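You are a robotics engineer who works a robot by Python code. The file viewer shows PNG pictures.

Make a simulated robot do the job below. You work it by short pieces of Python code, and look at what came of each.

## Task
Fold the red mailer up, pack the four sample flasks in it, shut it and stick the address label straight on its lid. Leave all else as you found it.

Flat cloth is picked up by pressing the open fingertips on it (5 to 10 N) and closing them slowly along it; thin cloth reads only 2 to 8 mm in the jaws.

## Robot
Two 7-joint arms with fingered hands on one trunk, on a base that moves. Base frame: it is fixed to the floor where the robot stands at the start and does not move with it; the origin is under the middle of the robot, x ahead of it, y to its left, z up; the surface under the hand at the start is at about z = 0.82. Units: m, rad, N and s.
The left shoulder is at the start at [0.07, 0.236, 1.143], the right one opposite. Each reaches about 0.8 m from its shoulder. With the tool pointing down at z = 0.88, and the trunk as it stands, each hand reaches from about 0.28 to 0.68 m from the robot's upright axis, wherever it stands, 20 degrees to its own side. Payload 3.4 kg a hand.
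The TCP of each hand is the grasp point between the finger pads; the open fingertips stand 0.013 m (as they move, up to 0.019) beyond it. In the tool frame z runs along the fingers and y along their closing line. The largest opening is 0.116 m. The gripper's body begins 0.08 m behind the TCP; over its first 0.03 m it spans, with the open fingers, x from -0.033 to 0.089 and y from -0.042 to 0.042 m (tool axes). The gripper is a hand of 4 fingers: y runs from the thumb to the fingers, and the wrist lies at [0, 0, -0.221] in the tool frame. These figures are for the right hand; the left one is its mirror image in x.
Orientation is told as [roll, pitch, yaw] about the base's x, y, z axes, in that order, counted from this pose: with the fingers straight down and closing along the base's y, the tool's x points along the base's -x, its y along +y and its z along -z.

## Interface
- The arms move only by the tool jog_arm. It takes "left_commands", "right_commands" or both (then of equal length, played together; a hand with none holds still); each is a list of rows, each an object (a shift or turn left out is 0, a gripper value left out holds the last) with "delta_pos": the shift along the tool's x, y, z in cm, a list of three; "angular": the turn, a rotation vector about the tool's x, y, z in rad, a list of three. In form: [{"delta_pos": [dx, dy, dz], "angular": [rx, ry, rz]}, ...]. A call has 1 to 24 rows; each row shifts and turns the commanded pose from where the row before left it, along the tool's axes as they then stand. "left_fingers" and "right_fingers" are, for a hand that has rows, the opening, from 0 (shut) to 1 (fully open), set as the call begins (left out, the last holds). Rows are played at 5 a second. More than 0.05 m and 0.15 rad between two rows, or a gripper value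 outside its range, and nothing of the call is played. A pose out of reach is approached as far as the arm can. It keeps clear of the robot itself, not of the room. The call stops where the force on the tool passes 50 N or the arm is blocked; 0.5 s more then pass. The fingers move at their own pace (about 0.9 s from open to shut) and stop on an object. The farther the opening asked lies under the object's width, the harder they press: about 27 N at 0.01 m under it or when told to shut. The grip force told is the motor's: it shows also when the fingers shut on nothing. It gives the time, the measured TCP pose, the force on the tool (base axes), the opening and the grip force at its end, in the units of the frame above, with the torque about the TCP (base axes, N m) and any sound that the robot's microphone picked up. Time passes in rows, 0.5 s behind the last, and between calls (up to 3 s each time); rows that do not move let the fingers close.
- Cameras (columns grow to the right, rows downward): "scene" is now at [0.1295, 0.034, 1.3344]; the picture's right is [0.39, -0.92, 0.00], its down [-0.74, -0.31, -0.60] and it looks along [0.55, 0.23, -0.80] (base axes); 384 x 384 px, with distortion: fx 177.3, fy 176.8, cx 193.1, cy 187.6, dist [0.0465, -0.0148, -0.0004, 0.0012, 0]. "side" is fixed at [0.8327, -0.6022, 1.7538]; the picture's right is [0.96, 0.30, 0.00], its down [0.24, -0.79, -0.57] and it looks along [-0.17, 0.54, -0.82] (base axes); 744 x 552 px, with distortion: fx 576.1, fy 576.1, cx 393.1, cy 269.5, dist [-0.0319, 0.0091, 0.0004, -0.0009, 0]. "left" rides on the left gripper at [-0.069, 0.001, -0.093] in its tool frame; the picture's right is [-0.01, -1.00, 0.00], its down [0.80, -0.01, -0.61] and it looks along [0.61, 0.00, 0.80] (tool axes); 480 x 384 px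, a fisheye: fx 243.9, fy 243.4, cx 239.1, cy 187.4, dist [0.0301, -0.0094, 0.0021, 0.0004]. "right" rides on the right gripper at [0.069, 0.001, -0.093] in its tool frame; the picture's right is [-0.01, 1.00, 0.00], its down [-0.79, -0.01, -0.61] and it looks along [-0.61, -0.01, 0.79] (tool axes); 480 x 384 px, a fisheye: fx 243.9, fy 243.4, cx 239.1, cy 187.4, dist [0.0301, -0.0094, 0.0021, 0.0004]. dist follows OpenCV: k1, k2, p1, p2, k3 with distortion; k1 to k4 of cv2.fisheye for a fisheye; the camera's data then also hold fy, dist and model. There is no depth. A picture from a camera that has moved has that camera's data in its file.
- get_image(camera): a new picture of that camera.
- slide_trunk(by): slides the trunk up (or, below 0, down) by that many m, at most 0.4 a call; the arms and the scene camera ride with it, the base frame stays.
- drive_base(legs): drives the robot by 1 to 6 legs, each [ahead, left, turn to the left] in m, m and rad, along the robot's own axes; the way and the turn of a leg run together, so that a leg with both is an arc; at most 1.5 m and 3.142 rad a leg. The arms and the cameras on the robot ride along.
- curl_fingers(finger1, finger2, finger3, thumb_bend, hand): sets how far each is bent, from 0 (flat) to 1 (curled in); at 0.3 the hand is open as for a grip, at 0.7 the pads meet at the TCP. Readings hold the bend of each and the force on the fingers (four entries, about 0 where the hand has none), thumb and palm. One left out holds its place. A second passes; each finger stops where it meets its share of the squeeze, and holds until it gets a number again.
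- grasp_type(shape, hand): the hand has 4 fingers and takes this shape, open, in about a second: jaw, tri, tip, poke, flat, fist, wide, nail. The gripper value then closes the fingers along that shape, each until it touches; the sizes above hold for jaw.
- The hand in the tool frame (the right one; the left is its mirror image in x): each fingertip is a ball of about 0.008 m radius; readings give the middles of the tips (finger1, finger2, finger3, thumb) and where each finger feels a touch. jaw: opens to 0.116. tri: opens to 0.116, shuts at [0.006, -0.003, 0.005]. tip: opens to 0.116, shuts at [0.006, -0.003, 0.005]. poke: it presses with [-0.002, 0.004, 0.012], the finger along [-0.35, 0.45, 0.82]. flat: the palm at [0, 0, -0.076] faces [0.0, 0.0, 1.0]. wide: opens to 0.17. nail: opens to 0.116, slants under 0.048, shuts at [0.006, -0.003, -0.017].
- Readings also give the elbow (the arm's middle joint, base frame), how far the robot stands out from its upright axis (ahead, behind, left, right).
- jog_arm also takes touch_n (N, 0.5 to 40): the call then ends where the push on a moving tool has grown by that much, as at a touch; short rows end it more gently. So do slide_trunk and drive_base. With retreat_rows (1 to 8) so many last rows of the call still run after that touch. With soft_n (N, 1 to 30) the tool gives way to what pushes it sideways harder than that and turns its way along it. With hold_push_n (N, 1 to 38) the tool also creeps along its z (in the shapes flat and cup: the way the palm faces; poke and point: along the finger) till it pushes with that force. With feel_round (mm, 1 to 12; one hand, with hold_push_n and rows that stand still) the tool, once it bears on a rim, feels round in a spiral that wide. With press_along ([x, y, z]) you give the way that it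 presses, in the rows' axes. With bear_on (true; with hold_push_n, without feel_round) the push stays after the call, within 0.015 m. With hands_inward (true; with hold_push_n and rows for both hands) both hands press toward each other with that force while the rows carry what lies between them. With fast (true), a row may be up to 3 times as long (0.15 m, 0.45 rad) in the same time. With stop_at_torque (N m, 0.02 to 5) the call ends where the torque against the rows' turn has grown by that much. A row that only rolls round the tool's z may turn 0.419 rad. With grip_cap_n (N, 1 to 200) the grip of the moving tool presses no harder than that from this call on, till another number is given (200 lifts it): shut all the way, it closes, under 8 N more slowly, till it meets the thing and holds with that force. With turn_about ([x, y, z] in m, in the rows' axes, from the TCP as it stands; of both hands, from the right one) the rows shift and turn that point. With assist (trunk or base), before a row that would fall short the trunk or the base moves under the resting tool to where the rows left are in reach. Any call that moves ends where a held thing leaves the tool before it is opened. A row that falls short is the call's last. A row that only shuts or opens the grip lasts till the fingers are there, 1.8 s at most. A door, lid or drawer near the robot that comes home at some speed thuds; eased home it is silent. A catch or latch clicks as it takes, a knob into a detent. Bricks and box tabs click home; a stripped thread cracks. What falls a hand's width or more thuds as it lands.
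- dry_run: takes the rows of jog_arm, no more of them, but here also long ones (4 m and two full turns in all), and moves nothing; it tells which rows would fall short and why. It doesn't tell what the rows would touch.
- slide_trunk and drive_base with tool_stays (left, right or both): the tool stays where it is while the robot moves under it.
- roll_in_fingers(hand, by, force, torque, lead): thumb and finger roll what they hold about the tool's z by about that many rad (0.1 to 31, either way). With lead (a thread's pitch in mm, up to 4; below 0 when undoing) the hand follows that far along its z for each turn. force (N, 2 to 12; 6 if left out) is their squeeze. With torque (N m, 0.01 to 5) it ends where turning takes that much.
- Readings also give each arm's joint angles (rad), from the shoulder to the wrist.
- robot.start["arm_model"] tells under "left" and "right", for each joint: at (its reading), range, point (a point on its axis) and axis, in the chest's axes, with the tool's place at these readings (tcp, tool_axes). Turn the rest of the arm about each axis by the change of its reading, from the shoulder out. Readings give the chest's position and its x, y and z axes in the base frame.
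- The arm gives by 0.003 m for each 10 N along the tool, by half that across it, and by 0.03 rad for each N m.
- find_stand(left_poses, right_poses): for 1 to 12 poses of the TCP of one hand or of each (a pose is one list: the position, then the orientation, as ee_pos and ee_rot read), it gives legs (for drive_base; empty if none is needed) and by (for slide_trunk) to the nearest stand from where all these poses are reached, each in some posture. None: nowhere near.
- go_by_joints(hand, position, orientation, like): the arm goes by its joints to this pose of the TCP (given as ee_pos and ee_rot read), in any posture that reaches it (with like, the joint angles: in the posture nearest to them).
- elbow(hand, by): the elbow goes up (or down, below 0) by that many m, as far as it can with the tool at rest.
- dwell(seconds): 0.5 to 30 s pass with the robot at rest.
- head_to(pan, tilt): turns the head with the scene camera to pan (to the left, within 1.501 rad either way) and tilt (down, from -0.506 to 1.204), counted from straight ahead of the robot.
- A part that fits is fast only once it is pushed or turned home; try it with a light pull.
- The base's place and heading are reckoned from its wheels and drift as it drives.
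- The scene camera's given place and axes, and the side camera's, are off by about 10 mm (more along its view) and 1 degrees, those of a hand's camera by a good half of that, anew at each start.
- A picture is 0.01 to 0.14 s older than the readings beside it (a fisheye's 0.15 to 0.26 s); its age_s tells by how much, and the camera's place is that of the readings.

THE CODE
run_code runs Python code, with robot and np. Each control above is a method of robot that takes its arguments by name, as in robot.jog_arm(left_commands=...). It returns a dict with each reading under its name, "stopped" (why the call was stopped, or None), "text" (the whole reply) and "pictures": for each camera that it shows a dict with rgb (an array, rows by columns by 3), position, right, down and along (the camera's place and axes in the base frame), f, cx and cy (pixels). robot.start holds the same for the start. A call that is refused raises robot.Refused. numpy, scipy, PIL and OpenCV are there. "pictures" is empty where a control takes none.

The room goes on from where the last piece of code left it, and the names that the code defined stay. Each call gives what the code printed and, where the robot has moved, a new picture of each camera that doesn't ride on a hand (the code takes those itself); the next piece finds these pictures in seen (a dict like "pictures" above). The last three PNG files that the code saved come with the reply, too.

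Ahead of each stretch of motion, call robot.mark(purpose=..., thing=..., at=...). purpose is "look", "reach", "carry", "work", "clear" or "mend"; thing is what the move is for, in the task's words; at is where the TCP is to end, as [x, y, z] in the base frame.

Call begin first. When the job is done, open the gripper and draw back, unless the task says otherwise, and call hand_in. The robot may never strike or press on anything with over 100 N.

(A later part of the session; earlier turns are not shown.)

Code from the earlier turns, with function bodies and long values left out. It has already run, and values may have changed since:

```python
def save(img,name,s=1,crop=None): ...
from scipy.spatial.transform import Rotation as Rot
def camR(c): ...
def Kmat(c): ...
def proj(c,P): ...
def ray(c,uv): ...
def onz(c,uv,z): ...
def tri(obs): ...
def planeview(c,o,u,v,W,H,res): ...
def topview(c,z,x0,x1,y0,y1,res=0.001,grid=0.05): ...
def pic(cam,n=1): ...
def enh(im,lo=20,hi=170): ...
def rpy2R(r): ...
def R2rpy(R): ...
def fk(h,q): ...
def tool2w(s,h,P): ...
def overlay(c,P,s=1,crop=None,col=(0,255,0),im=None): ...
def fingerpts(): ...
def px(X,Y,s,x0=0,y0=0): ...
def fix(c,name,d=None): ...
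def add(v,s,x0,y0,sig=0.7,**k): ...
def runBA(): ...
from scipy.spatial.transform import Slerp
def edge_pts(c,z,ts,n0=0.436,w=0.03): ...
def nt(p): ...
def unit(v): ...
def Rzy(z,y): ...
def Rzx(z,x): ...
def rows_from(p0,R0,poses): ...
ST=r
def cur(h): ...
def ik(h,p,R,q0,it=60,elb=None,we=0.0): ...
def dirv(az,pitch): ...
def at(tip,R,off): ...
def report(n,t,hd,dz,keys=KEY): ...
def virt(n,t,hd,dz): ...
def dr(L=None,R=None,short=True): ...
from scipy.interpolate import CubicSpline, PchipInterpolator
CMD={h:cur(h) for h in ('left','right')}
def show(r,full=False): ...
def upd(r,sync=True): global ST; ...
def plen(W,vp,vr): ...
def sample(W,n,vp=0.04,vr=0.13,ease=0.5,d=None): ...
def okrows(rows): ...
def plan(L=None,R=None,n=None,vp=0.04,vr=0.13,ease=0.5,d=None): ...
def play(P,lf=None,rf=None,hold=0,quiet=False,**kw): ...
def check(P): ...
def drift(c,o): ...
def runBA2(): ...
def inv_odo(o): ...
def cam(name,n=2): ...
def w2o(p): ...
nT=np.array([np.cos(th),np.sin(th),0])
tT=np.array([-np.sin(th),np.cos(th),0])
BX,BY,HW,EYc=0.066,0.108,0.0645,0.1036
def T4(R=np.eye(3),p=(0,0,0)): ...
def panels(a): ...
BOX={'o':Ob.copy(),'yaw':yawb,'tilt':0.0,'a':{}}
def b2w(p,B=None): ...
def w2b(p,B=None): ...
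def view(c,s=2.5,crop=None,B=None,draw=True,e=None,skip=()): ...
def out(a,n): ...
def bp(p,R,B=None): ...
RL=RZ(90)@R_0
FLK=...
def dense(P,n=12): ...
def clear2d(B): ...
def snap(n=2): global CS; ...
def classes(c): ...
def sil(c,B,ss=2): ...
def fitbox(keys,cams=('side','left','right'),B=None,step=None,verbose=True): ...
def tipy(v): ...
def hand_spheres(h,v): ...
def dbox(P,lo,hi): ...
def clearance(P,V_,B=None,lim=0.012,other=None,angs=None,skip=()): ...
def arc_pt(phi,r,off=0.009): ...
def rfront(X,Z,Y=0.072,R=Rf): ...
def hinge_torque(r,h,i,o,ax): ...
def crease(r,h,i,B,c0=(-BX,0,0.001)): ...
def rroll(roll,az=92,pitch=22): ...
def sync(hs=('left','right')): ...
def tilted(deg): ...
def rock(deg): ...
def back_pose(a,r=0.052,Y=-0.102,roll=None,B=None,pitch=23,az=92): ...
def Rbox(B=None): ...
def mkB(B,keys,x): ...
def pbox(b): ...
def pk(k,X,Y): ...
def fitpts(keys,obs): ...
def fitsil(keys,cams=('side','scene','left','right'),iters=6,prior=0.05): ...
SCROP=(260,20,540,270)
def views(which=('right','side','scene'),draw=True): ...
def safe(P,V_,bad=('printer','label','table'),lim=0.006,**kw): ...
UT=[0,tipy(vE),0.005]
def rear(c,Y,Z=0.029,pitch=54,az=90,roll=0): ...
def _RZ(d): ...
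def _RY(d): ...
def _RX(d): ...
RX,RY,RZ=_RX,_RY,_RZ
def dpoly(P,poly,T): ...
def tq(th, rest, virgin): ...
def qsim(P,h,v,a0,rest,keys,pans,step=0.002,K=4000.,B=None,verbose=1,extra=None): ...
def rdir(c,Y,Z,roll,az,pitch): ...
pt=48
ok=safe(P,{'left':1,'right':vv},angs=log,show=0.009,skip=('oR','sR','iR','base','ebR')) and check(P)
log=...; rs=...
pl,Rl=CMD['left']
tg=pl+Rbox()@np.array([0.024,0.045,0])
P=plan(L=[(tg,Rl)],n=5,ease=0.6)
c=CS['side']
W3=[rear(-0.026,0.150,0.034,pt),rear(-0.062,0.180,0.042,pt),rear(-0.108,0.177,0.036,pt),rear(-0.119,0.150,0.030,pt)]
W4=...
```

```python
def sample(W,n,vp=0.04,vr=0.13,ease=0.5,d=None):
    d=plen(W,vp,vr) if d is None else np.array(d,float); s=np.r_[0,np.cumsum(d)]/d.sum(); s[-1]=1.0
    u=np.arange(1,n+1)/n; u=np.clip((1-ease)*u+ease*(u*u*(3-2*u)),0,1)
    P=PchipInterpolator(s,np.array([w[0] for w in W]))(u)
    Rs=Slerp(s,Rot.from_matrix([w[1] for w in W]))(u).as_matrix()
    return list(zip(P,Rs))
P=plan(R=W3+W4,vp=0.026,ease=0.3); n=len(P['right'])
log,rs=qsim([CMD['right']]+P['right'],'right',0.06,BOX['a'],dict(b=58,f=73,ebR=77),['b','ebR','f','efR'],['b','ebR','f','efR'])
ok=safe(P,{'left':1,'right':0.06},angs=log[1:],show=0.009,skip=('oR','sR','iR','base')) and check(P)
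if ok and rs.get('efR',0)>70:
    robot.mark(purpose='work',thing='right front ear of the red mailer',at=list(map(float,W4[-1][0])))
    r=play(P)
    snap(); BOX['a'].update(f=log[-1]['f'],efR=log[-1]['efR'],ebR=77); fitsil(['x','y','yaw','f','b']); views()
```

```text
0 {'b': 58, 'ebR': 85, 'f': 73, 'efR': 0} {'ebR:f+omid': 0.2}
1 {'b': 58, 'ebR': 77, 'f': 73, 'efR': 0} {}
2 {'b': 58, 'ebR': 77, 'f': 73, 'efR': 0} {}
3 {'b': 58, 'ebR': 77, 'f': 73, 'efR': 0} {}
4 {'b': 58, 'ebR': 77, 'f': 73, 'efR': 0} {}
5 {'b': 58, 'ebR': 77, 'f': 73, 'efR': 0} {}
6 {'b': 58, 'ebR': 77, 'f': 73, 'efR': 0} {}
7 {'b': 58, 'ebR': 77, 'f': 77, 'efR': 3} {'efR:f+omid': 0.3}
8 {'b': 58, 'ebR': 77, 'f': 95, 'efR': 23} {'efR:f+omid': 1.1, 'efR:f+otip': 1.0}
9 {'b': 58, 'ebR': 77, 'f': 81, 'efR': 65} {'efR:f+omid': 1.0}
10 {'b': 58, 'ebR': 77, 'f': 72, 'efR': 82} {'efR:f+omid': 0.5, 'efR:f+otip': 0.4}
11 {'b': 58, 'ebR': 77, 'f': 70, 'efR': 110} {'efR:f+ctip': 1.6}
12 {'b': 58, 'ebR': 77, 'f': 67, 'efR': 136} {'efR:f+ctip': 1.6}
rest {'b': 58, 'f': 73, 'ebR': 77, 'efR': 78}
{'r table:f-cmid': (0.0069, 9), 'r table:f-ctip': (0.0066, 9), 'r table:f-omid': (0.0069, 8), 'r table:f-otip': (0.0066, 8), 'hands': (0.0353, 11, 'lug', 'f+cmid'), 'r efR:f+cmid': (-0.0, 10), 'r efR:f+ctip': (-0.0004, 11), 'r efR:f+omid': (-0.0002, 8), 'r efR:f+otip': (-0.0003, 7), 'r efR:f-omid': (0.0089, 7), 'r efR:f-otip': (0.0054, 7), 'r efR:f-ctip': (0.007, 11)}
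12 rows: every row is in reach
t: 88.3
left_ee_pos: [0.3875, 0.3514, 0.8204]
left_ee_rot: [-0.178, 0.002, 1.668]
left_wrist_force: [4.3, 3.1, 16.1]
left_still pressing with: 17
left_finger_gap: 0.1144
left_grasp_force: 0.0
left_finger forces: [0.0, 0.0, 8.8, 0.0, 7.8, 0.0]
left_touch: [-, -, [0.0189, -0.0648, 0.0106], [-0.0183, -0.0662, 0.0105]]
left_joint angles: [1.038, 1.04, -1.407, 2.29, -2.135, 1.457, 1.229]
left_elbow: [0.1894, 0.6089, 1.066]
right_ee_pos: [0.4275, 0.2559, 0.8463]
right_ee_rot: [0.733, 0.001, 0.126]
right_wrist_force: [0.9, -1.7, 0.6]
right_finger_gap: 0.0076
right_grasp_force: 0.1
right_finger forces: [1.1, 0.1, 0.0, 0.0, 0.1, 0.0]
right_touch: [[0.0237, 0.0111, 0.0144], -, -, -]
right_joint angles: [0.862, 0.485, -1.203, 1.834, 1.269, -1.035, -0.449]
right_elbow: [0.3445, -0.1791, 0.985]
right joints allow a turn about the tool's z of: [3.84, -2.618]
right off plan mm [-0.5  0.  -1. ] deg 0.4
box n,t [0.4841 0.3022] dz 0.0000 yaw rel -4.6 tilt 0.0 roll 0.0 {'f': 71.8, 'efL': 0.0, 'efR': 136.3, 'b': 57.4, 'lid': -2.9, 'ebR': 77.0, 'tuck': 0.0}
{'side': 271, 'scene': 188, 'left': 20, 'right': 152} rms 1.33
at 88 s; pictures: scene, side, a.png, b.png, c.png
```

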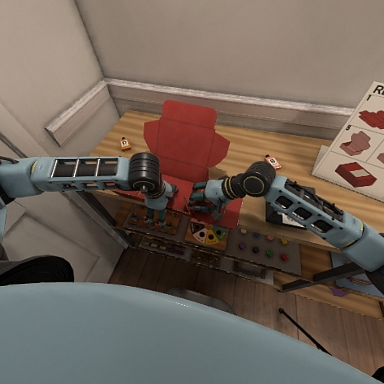

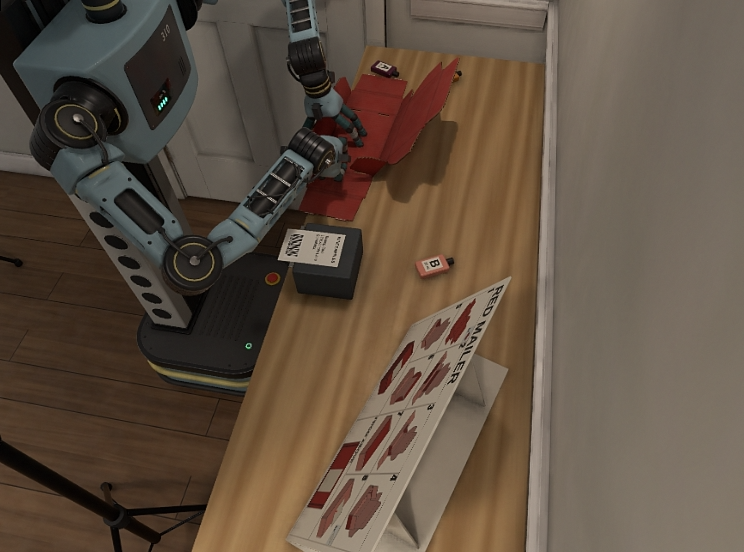

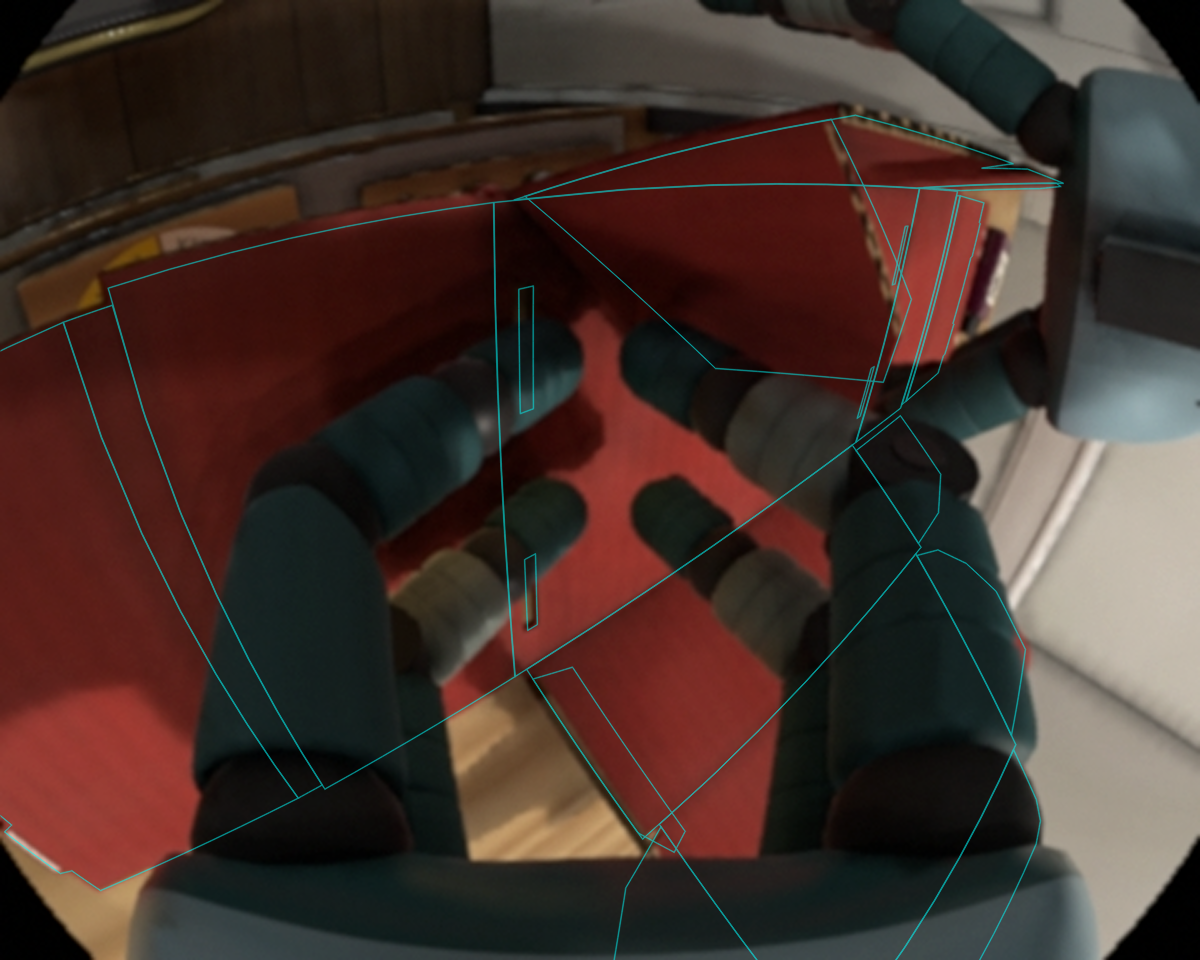

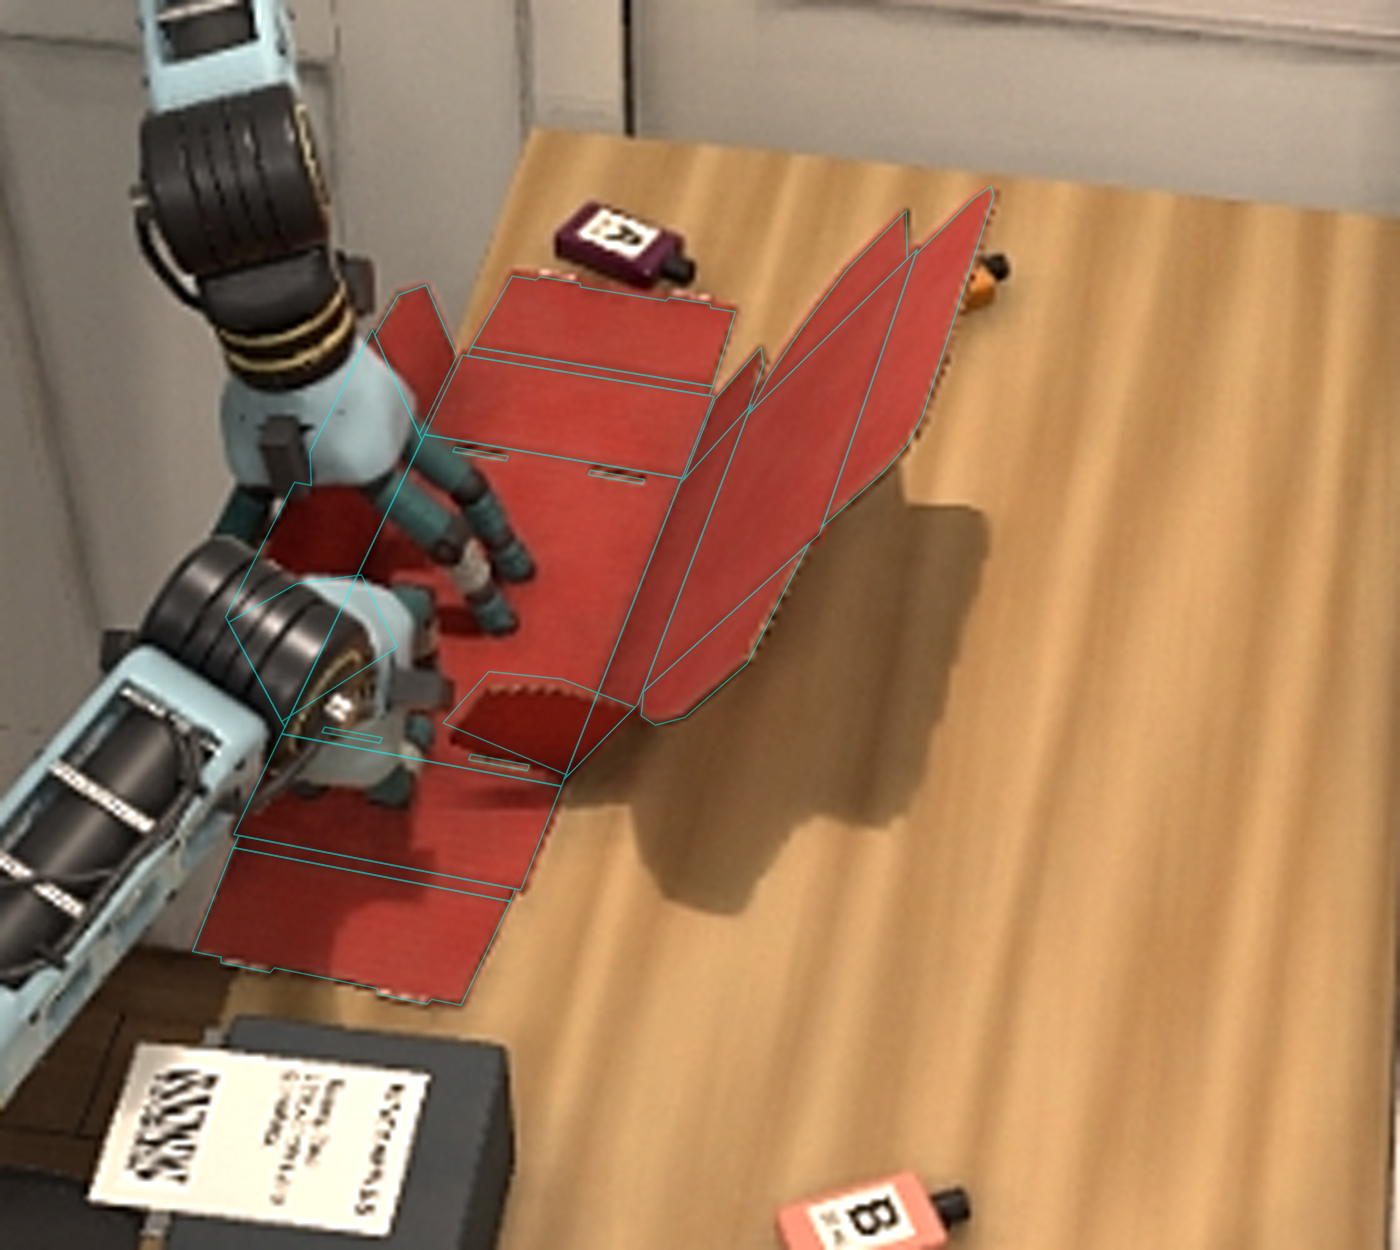

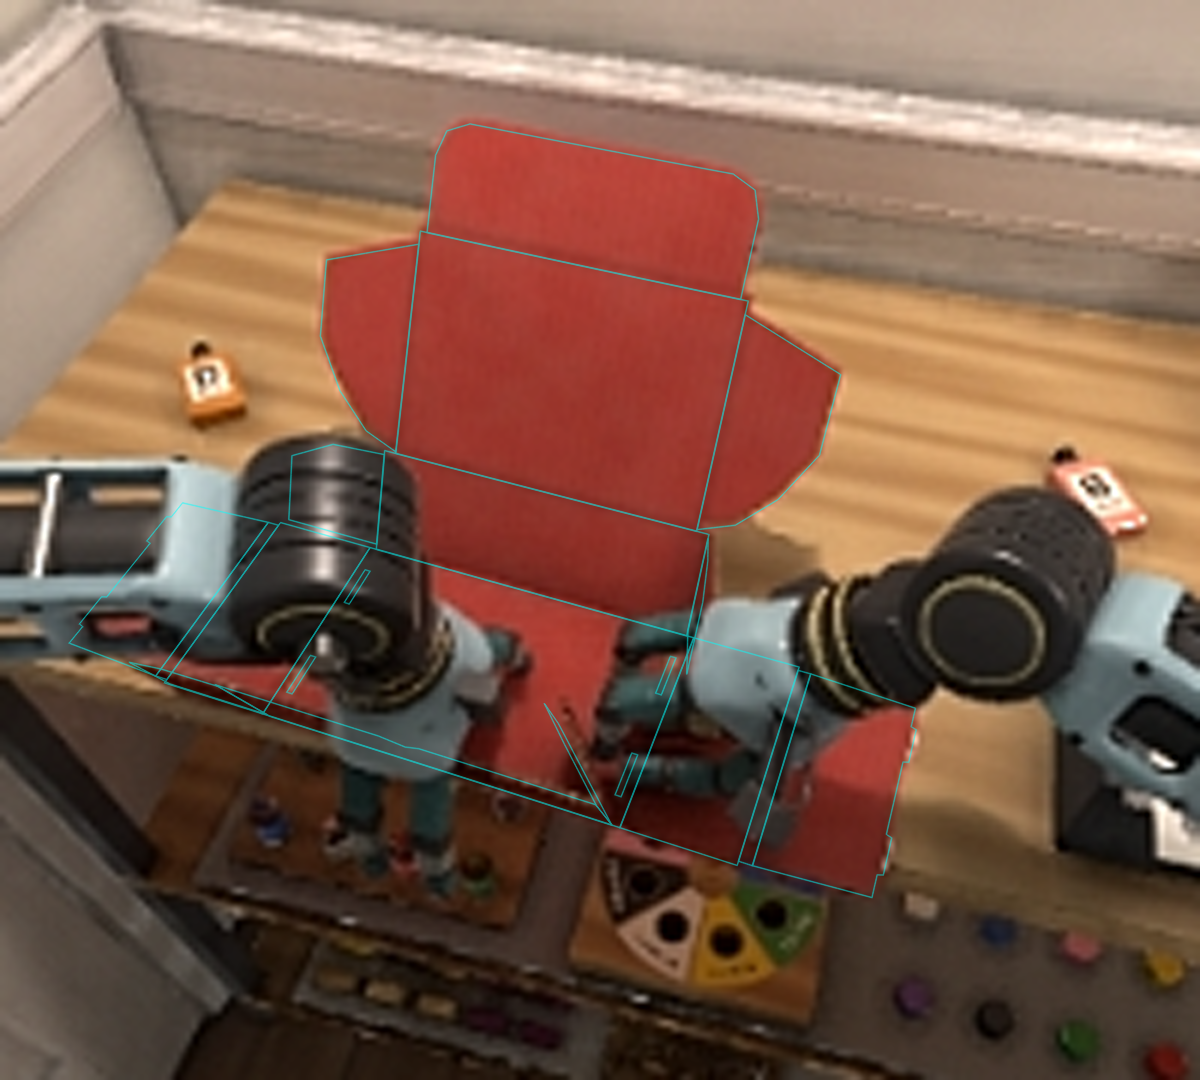

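```python
sync(); BOX['a'].update(efR=129,ebR=68)
Ww=[rear(-0.012,0.125,0.036,pt),rdir(-0.030,0.175,0.066,0,84,42),rdir(-0.070,0.215,0.078,0,76,34)]
P=plan(R=Ww,vp=0.035,ease=0.4)
log,rs=qsim([CMD['right']]+P['right'],'right',0.06,BOX['a'],dict(b=58,f=72,ebR=68,efR=70),['b','ebR','f','efR'],['b','ebR','f','efR'])
ok=safe(P,{'left':1,'right':0.06},angs=log[1:],show=0.012,skip=('base',)) and check(P)
print('left tips in box',[w2b(tool2w(ST,'left',np.array(t))).round(4) for t in ST['left_fingertips']])
print(ok)
```

```text
0 {'b': 58, 'ebR': 68, 'f': 68, 'efR': 123} {'efR:f+ctip': 1.3}
1 {'b': 58, 'ebR': 68, 'f': 72, 'efR': 90} {'efR:f+cmid': 0.3}
2 {'b': 58, 'ebR': 68, 'f': 72, 'efR': 70} {}
3 {'b': 58, 'ebR': 68, 'f': 72, 'efR': 70} {}
4 {'b': 58, 'ebR': 68, 'f': 72, 'efR': 70} {}
5 {'b': 58, 'ebR': 68, 'f': 72, 'efR': 70} {}
rest {'b': 58, 'f': 72, 'ebR': 68, 'efR': 70}
{'r table:f-cmid': (0.0103, 0), 'r table:f-ctip': (0.01, 0), 'r table:f-omid': (0.0103, 0), 'r table:f-otip': (0.01, 0), 'r efR:f+cmid': (-0.0001, 0), 'r efR:f+ctip': (0.0022, 0), 'r efR:f+omid': (0.0115, 0), 'r efR:f+otip': (0.0096, 0), 'r ebR:f+omid': (0.0104, 0), 'r ebR:f+otip': (0.0092, 0), 'r ebR:f-otip': (0.012, 0), 'r oR:f-cmid': (0.0083, 0), 'r oR:f-ctip': (0.008, 0), 'r oR:f-omid': (0.0083, 0), 'r oR:f-otip': (0.008, 0), 'r sR:f-cmid': (0.0092, 0), 'r sR:f-omid': (0.0093, 0), 'r iR:f-cmid': (0.0094, 0), 'r iR:f-omid': (0.0094, 0), 'hands': (0.0567, 0, 'lug', 'f+cmid')}
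5 rows: every row is in reach
left tips in box [array([-0.1216,  0.0106, -0.0177]), array([-0.1199, -0.0271, -0.0168]), array([ 0.0087, -0.0205,  0.0071]), array([0.0091, 0.0177, 0.0074])]
True
at 88 s; pictures: scene, side
```

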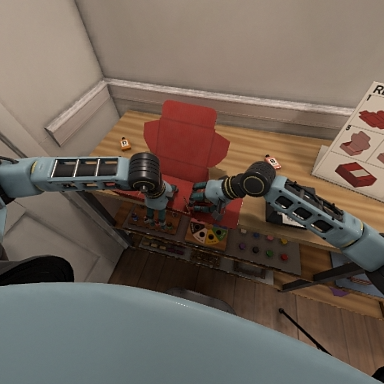

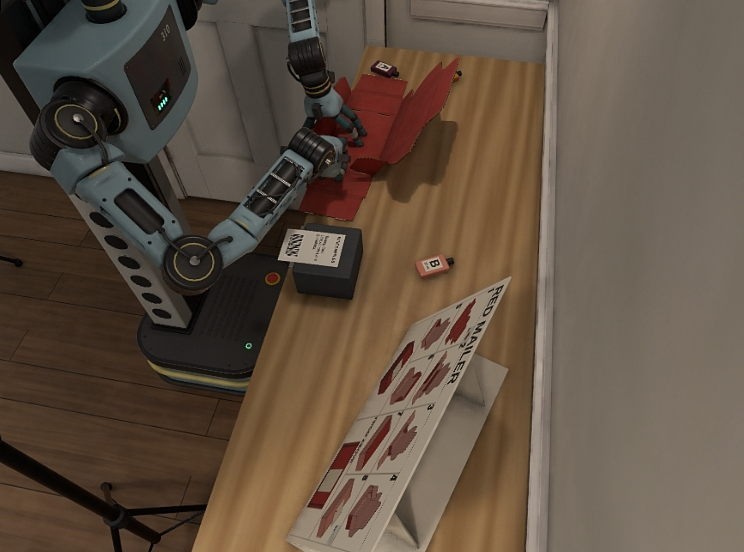

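```python
robot.mark(purpose='reach',thing='right side wall of the red mailer',at=list(map(float,Ww[-1][0])))
r=play(P,quiet=True); print(r['stopped'])
sync(('left',)); pl,Rl=CMD['left']
tg=pl+nT*-0.029+tT*-0.020 if np.size(nT)==3 else pl+np.r_[nT*-0.029+tT*-0.020,0]
P=plan(L=[(tg,Rl)],n=4,ease=0.6)
if check(P):
    robot.mark(purpose='mend',thing='red mailer, drawn back to the table edge',at=list(map(float,tg)))
    r=play(P,hold_push_n=15)
    snap(); BOX['o']=BOX['o']+(cur('left')[0]-pl)*[1,1,0]; BOX['a'].update(efR=70); fitsil(['x','y','yaw','f','b','efR','ebR']); views()
```

```text
None
4 rows: every row is in reach
t: 92.0
left_ee_pos: [0.3635, 0.3277, 0.8213]
left_ee_rot: [-0.182, 0.001, 1.676]
left_wrist_force: [4.7, 6.3, 18.7]
left_finger_gap: 0.1155
left_grasp_force: 0.0
left_finger forces: [0.1, 0.0, 8.1, 0.1, 10.6, 0.0]
left_touch: [-, -, [0.0191, -0.0663, 0.0102], [-0.0192, -0.0658, 0.01]]
left_joint angles: [1.014, 0.995, -1.429, 2.368, -2.192, 1.511, 1.344]
left_elbow: [0.1968, 0.6019, 1.0573]
right_ee_pos: [0.3828, 0.1318, 0.8934]
right_ee_rot: [0.975, 0.004, -0.203]
right_wrist_force: [-0.4, -0.2, -1.0]
right_finger_gap: 0.0076
right_grasp_force: 0.1
right_finger forces: [0.1, 0.0, 0.1, 0.0, 0.0, 0.0]
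right_joint angles: [0.506, 1.185, -1.019, 2.443, 1.127, -0.572, -0.159]
right_elbow: [0.2369, -0.3301, 1.0418]
left joints allow a turn about the tool's z of: [4.538, -1.745]
left off plan mm [2.6 0.1 5.5] deg 1.4
box n,t [0.4582 0.2834] dz 0.0000 yaw rel -3.8 tilt 0.0 roll 0.0 {'f': 69.6, 'efL': 0.0, 'efR': 70.0, 'b': 57.2, 'lid': -2.9, 'ebR': 71.1, 'tuck': 0.0}
{'side': 269, 'scene': 168, 'left': 28, 'right': 158} rms 1.30
at 92 s; pictures: scene, side, a.png, b.png, c.png
```

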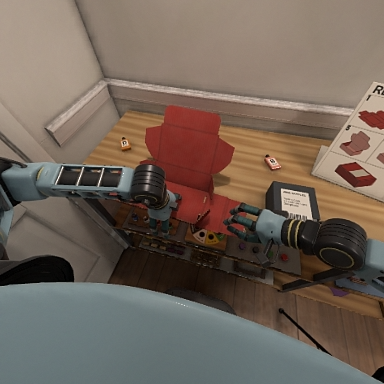

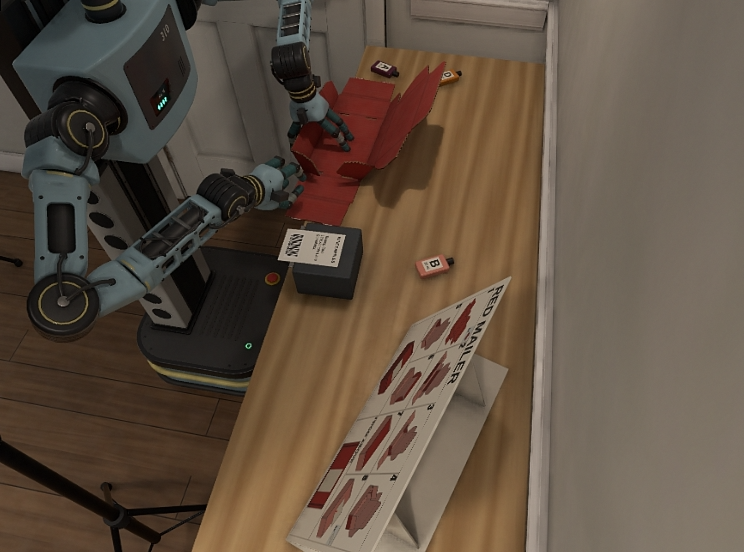

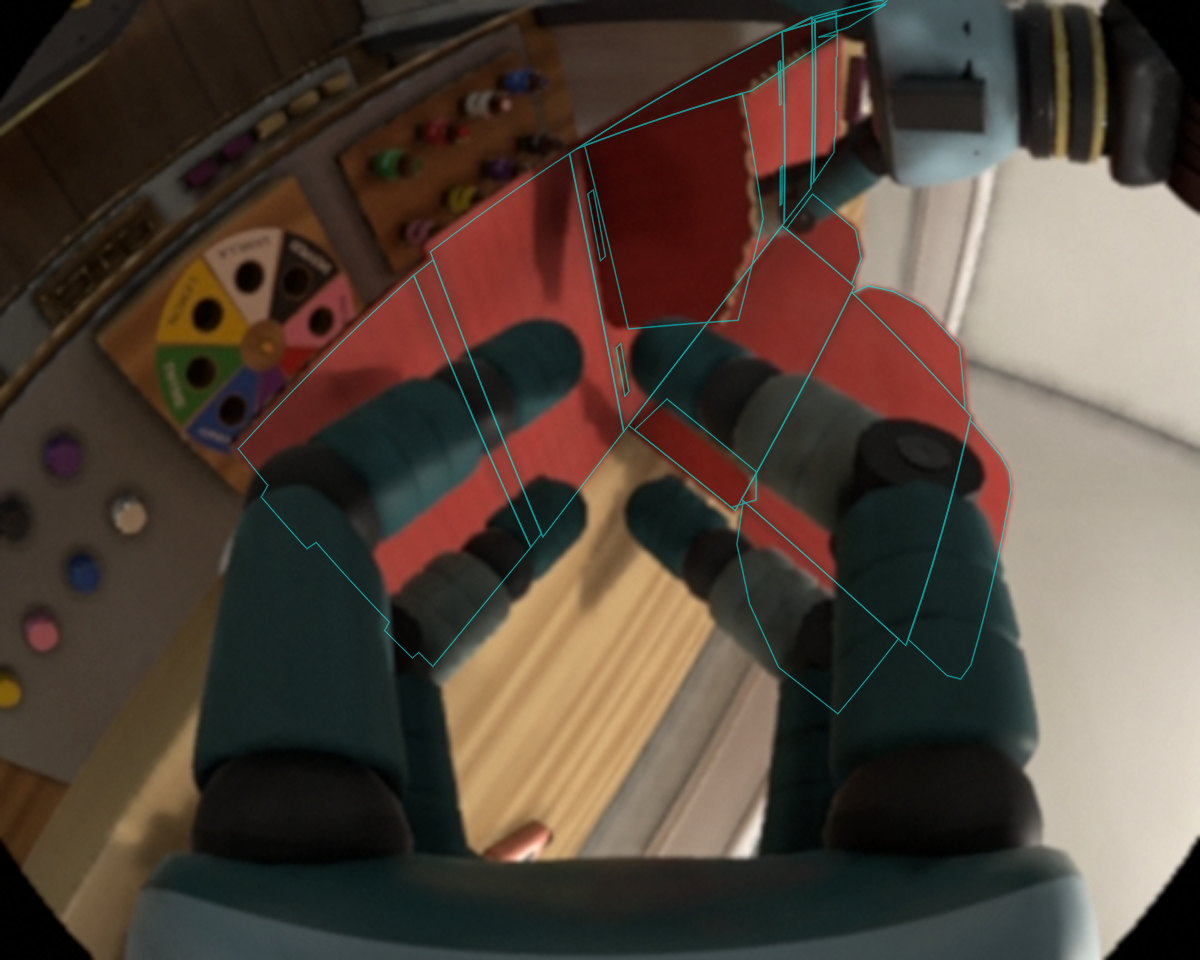

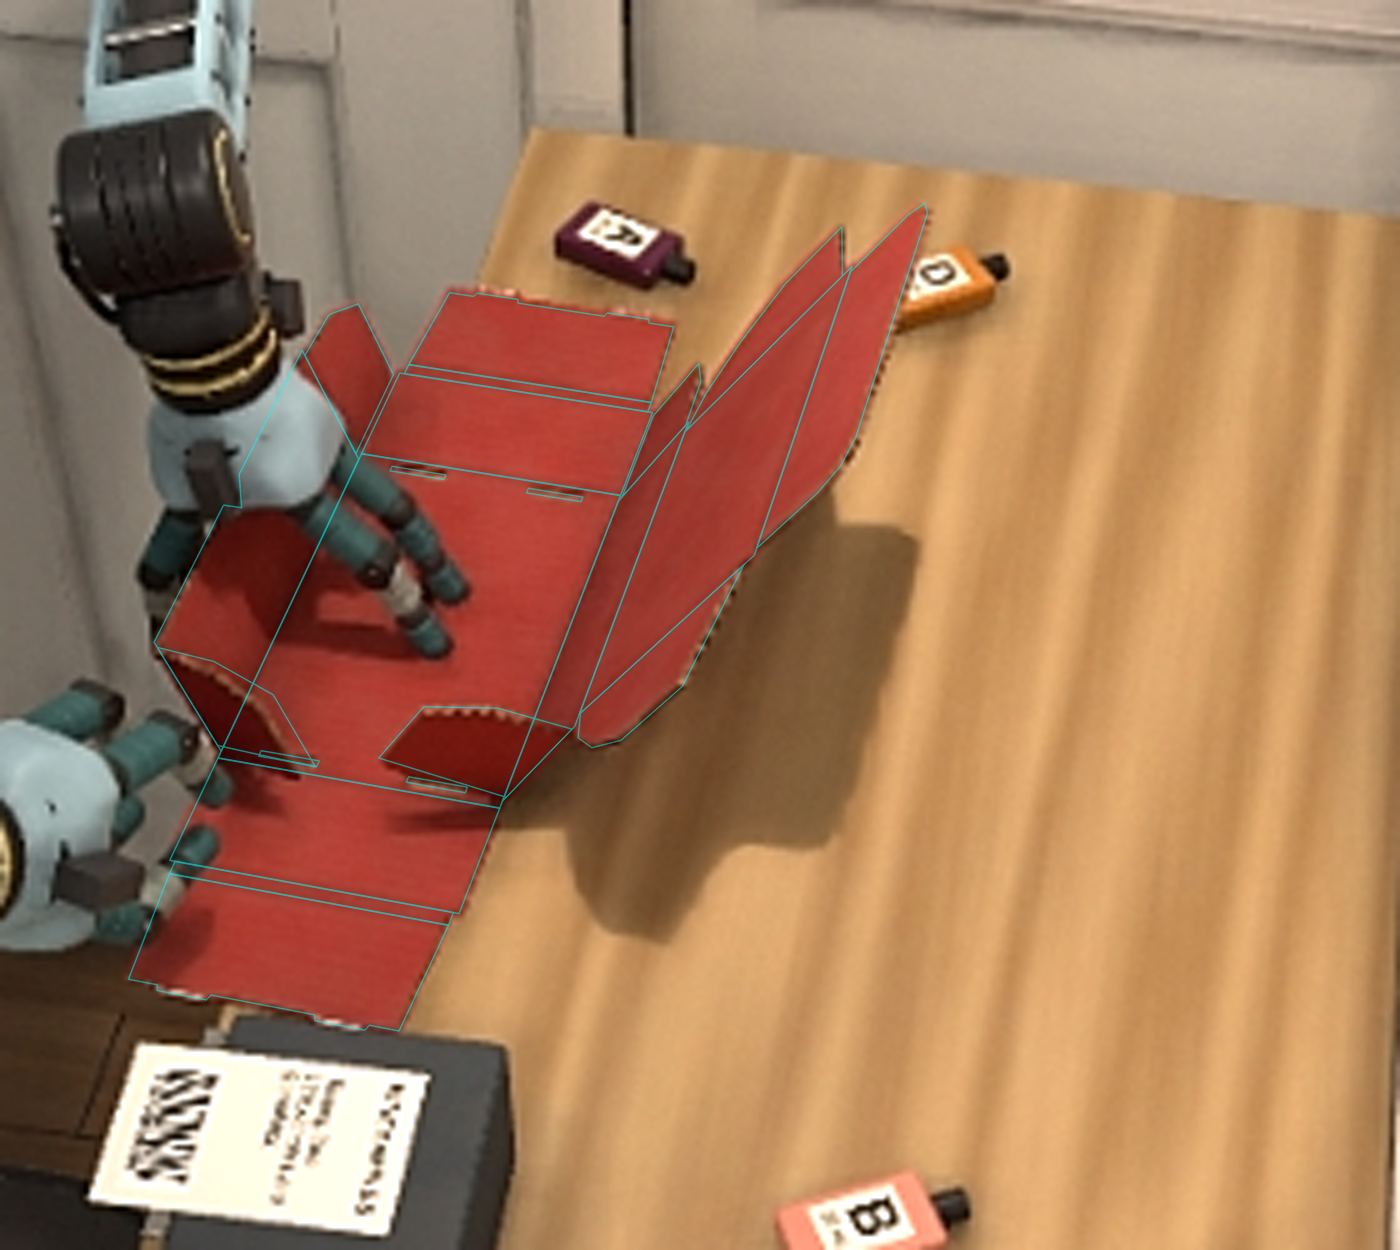

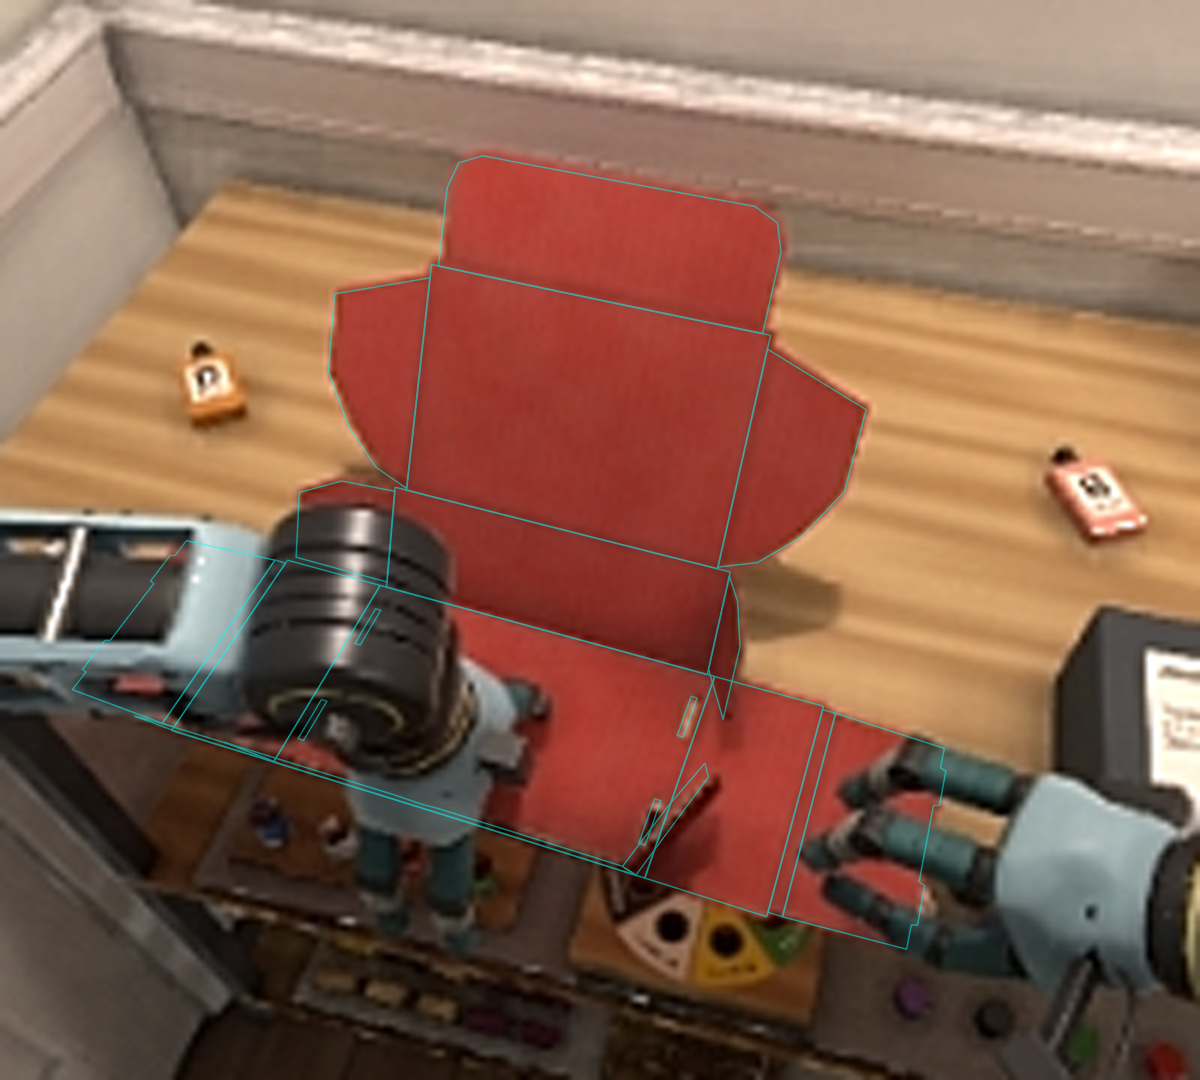

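```python
BOX['a'].update(efR=62)
def Lhold(X,Y,Z,lean,B=None): return bp(*at([X,Y,Z],RY(lean)@RL,[0,-0.066,0.005]),B)
for lean in (2,4,6,8):
    Pl=[Lhold(0.009+0.008*np.radians(l+10),0.042,0.0085,l) for l in np.linspace(-10,lean,4)]
    qsim(Pl,'left',1,BOX['a'],dict(f=72),['f'],['f'],verbose=9)
vF=0.30; UF=[0,tipy(vF),0.005]
def rs_(c,u,z,az,p,B=None): return bp(*at([c,-u,z],rroll(0,az,p),UF),B)
WS=[rs_(-0.068,0.255,0.050,74,26),rs_(-0.066,0.266,-0.005,72,20),rs_(-0.062,0.250,-0.050,70,18),rs_(-0.053,0.200,-0.052,70,18)]
WA=[rs_(-0.052,0.191,-0.005,70,18),rs_(-0.050,0.172,0.038,72,19),rs_(-0.038,0.154,0.082,76,24),rs_(-0.016,0.116,0.111,84,33)]
WB=[rs_(-0.005,0.091,0.110,88,46),rs_(0,0.073,0.097,90,60),rs_(0,0.068,0.076,90,70),rs_(0,0.068,0.052,90,78),rs_(0,0.076,0.034,90,86)]
sync(('right',))
P=plan(R=WS+WA+WB,vp=0.03,ease=0.3); n=len(P['right']); check(P)
def ex(PN):
    o=PN['oR'][0]; i=PN['iR'][0]; s=PN['sR'][0]
    return np.r_[min(0,-o[1,1]-0.1046),np.minimum(0,i[:,2]-0.002),min(0,s[1,2]-0.0635) if s[1,1]>o[1,1]+0.003 else 0]
log,rs=qsim(P['right'],'right',vF,dict(BOX['a'],oR=0,sR=0,jR=0,f=92),{},['oR','sR','jR'],['oR','sR','iR'],extra=ex)
CMDl=CMD['left']; CMD['left']=Lhold(0.011,0.042,0.0085,5)
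for l in log: l.update(efR=90,ebR=90)
safe(P,{'left':1,'right':vF},angs=log,show=0.012,skip=('base','oR','sR','iR')); CMD['left']=CMDl
```

```text
0 {'f': 72} {}
3 {'f': 72} {}
rest {'f': 72}
0 {'f': 72} {}
3 {'f': 72} {}
rest {'f': 72}
0 {'f': 72} {}
3 {'f': 72} {}
rest {'f': 72}
0 {'f': 72} {}
3 {'f': 72} {}
rest {'f': 72}
22 rows: every row is in reach
0 {'oR': 0, 'sR': 0, 'jR': 0} {}
1 {'oR': 0, 'sR': 0, 'jR': 0} {}
2 {'oR': 0, 'sR': 0, 'jR': 0} {}
3 {'oR': 0, 'sR': 0, 'jR': 0} {}
4 {'oR': 0, 'sR': 0, 'jR': 0} {}
5 {'oR': 0, 'sR': 0, 'jR': 0} {}
6 {'oR': 0, 'sR': 0, 'jR': 0} {}
7 {'oR': 0, 'sR': 0, 'jR': 0} {}
8 {'oR': 2, 'sR': 1, 'jR': 1} {'iR:f+omid': 0.1}
9 {'oR': 16, 'sR': 8, 'jR': 7} {'iR:f+omid': 1.1}
10 {'oR': 32, 'sR': 8, 'jR': 7} {'oR:f+ctip': 0.5, 'iR:f+cmid': 0.2, 'iR:f+omid': 1.2}
11 {'oR': 57, 'sR': 3, 'jR': 1} {'iR:f+cmid': 0.1, 'iR:f+ctip': 1.5}
12 {'oR': 71, 'sR': 5, 'jR': 4} {'iR:f+ctip': 1.3}
13 {'oR': 85, 'sR': 6, 'jR': 5} {'iR:f+ctip': 1.1}
14 {'oR': 93, 'sR': 6, 'jR': 5} {'iR:f+ctip': 1.1}
15 {'oR': 94, 'sR': 14, 'jR': 12} {'iR:f+ctip': 2.5}
16 {'oR': 94, 'sR': 23, 'jR': 19} {'iR:f+ctip': 2.9, 'iR:f+otip': 1.1}
17 {'oR': 93, 'sR': 42, 'jR': 15} {'iR:f+ctip': 1.6, 'iR:f+otip': 1.6}
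18 {'oR': 93, 'sR': 67, 'jR': 12} {'iR:f+ctip': 1.5, 'iR:f+otip': 1.5}
19 {'oR': 90, 'sR': 97, 'jR': 12} {'oR:f-ctip': 0.6, 'oR:f-otip': 0.6, 'iR:f+ctip': 1.5, 'iR:f+otip': 1.5}
20 {'oR': 86, 'sR': 116, 'jR': 15} {'oR:f-ctip': 1.3, 'oR:f-otip': 1.3, 'iR:f+ctip': 1.5, 'iR:f+otip': 1.5}
21 {'oR': 77, 'sR': 127, 'jR': 21} {'iR:f+ctip': 1.7, 'iR:f+otip': 1.7}
rest {'oR': 36, 'sR': 69}
{'hands': (0.0391, 19, 'lug', 'f+cmid'), 'r table:f+omid': (0.0092, 9), 'r table:f+otip': (0.0063, 9), 'r table:f-otip': (0.0099, 10), 'r table:f-omid': (0.0111, 11), 'r efR:f-ctip': (0.0042, 19), 'r ebR:f-otip': (0.0044, 19), 'r efR:f-cmid': (0.0106, 19), 'r ebR:f-omid': (0.0113, 19)}
at 92 s; pictures: scene, side
```

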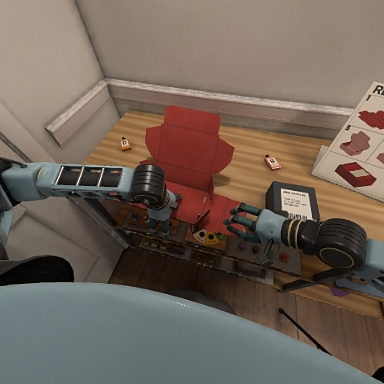

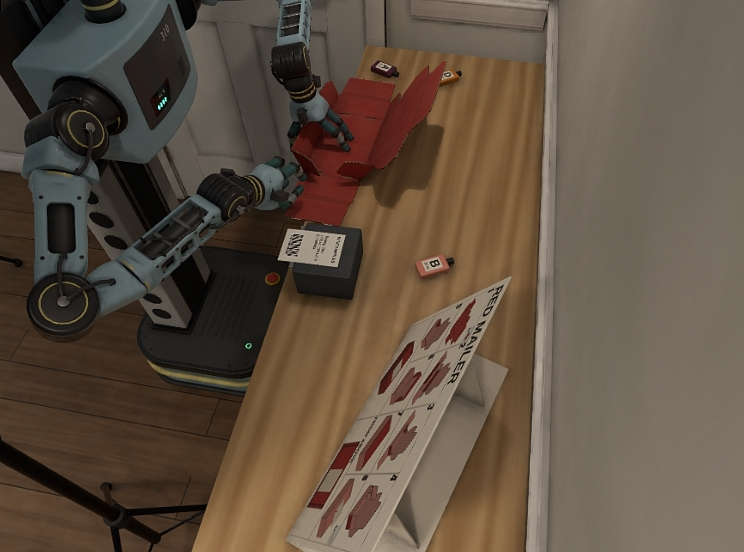

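```python
def Lpinch(ang,r=0.034,Y=0.04,B=None,dlean=0):
    a=np.radians(ang); tip=np.array([-BX-r*np.cos(a),Y,0.001+r*np.sin(a)])
    return bp(*at(tip,RY(ang-90+dlean)@RL,[0,0,0.005]),B)
sync()
pl,Rl=CMD['left']
WL=[(pl+[0,0,0.016],Rl),Lpinch(71,dlean=3)]
WS0=[rs_(-0.068,0.258,0.052,74,26),rs_(-0.066,0.268,-0.005,72,20),rs_(-0.062,0.256,-0.050,70,18)]
P=plan(L=WL,R=WS0,vp=0.03,ease=0.5); n=len(P['right'])
ok=safe(P,{'left':1,'right':vF},show=0.012,skip=('base',)) and check(P); print(ok)
q=ST['left_joint angles']; print(robot.start['arm_model']['left']['joints'][3] if 'joints' in robot.start['arm_model']['left'] else [ (k,str(v)[:600]) for k,v in robot.start['arm_model']['left'].items()])
```

```text
{'l table:f-cmid': (0.009, 0), 'l table:f-ctip': (0.0018, 0), 'l table:f-omid': (0.009, 0), 'l table:f-otip': (0.0018, 0), 'l f:f+cprox': (0.0037, 0), 'l f:f+oprox': (0.0017, 0), 'hands': (0.1348, 0, 'lug', 'f+ctip')}
False
[('at', '[0.6463, 1.41407, -0.19234, 2.2705, -1.3631, 2.0005, -0.76027]'), ('range', '[[-1.15192, 2.96706], [-0.40143, 2.56563], [-2.56563, 2.56563], [0.03491, 2.51327], [-2.86234, 2.86234], [-2.00713, 2.00713], [-3.00197, 3.00197]]'), ('point', '[[0.0674, 0.1679, 0.0004], [0.0674, 0.2348, 0.0005], [0.0751, 0.3159, -0.0096], [0.1189, 0.5042, -0.0206], [0.1982, 0.4612, 0.0255], [0.3271, 0.3251, 0.1117], [0.3273, 0.3252, 0.0567]]'), ('axis', '[[0.0, -1.0, -0.0011], [0.797, -0.0007, 0.604], [-0.0943, -0.9879, 0.1234], [0.4333, -0.1523, -0.8883], [-0.6249, 0.6594, -0.4179], [0.7248, 0.689, 0.0033], [-0.0034, -0.0012, 1.0]]'), ('slides', '[False, False, False, False, False, False, False]'), ('tcp', '[0.3279, 0.3254, -0.1097]'), ('tool_axes', '[[-1.0, 0.0001, -0.0034], [0.0001, 1.0, 0.0012], [0.0034, 0.0012, -1.0]]')]
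at 92 s; pictures: none, as the robot has not moved
```

```python
if check(P):
    robot.mark(purpose='reach',thing='front wall and right side flap of the red mailer',at=list(map(float,WL[-1][0])))
    r=play(P,rf=vF)
    snap(); fitsil(['x','y','yaw','f']); views(('right','left','side'))
```

```text
7 rows: left hand would fall short: row 6, 7 (row 6: joint 4 at its end (1 is at the shoulder); short by 0.005 m and 0.0 rad; the last pose is in reach with the trunk moved by 0.05 m; with assist the robot looks for a place from which the rows are in reach)
at 92 s; pictures: scene, side
```

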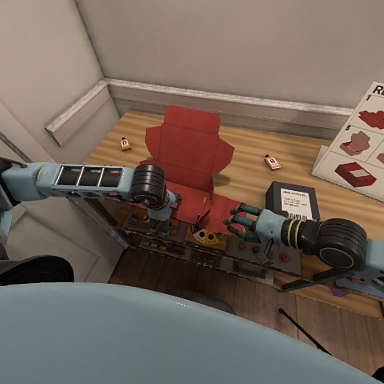

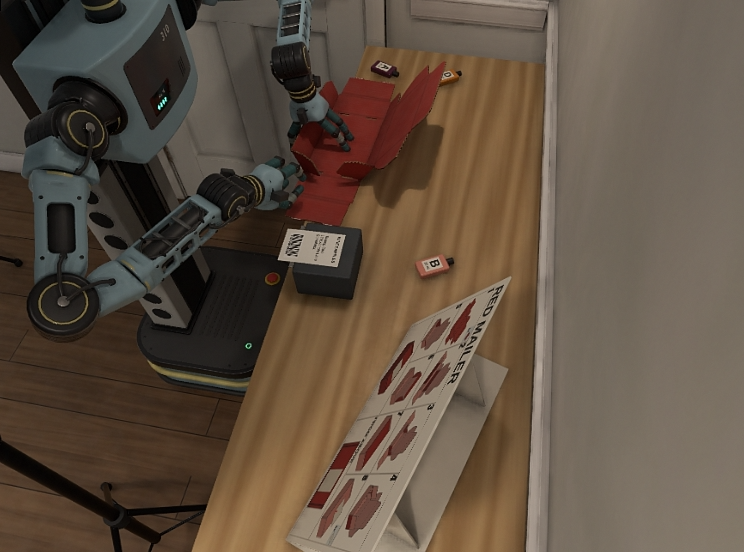

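```python
WL=[(pl+[0,0,0.016],Rl),Lpinch(71,r=0.033,dlean=11)]
P=plan(L=WL,R=WS0,vp=0.03,ease=0.5)
if check(P):
    robot.mark(purpose='reach',thing='front wall and right side flap of the red mailer',at=list(map(float,WL[-1][0])))
    r=play(P,rf=vF)
    snap(); fitsil(['x','y','yaw','f']); views(('right','left','side'))
```

```text
7 rows: every row is in reach
t: 94.1
left_ee_pos: [0.3386, 0.3714, 0.8551]
left_ee_rot: [-0.099, 0.002, 1.62]
left_wrist_force: [1.1, 0.0, -0.8]
left_finger_gap: 0.1153
left_grasp_force: 0.1
left_finger forces: [0.0, 0.0, 0.0, 0.1, 0.0, 0.0]
left_joint angles: [1.061, 1.218, -1.332, 2.456, -1.958, 1.506, 1.152]
left_elbow: [0.1512, 0.6296, 1.0917]
right_ee_pos: [0.3688, 0.0628, 0.7481]
right_ee_rot: [1.261, -0.001, -0.289]
right_wrist_force: [-0.4, -1.0, -0.4]
right_finger_gap: 0.0354
right_grasp_force: 0.0
right_finger forces: [0.0, 0.0, 0.1, 0.1, 0.0, 0.0]
right_joint angles: [-0.342, 0.991, -0.586, 1.946, 2.492, -0.433, -2.1]
right_elbow: [0.13, -0.3208, 0.9831]
left joints allow a turn about the tool's z of: [4.189, -1.92]
right joints allow a turn about the tool's z of: [5.236, -1.222]
left off plan mm [-2.6 -0.9 -3.4] deg 2.3
right off plan mm [-0.2 -2.7 -0.6] deg 0.4
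box n,t [0.4499 0.2804] dz 0.0000 yaw rel -4.1 tilt 0.0 roll 0.0 {'f': 69.0, 'efL': 0.0, 'efR': 62.0, 'b': 57.2, 'lid': -2.9, 'ebR': 71.1, 'tuck': 0.0}
{'side': 300, 'scene': 222, 'left': 24, 'right': 108} rms 1.36
at 94 s; pictures: scene, side, a.png, b.png, c.png
```

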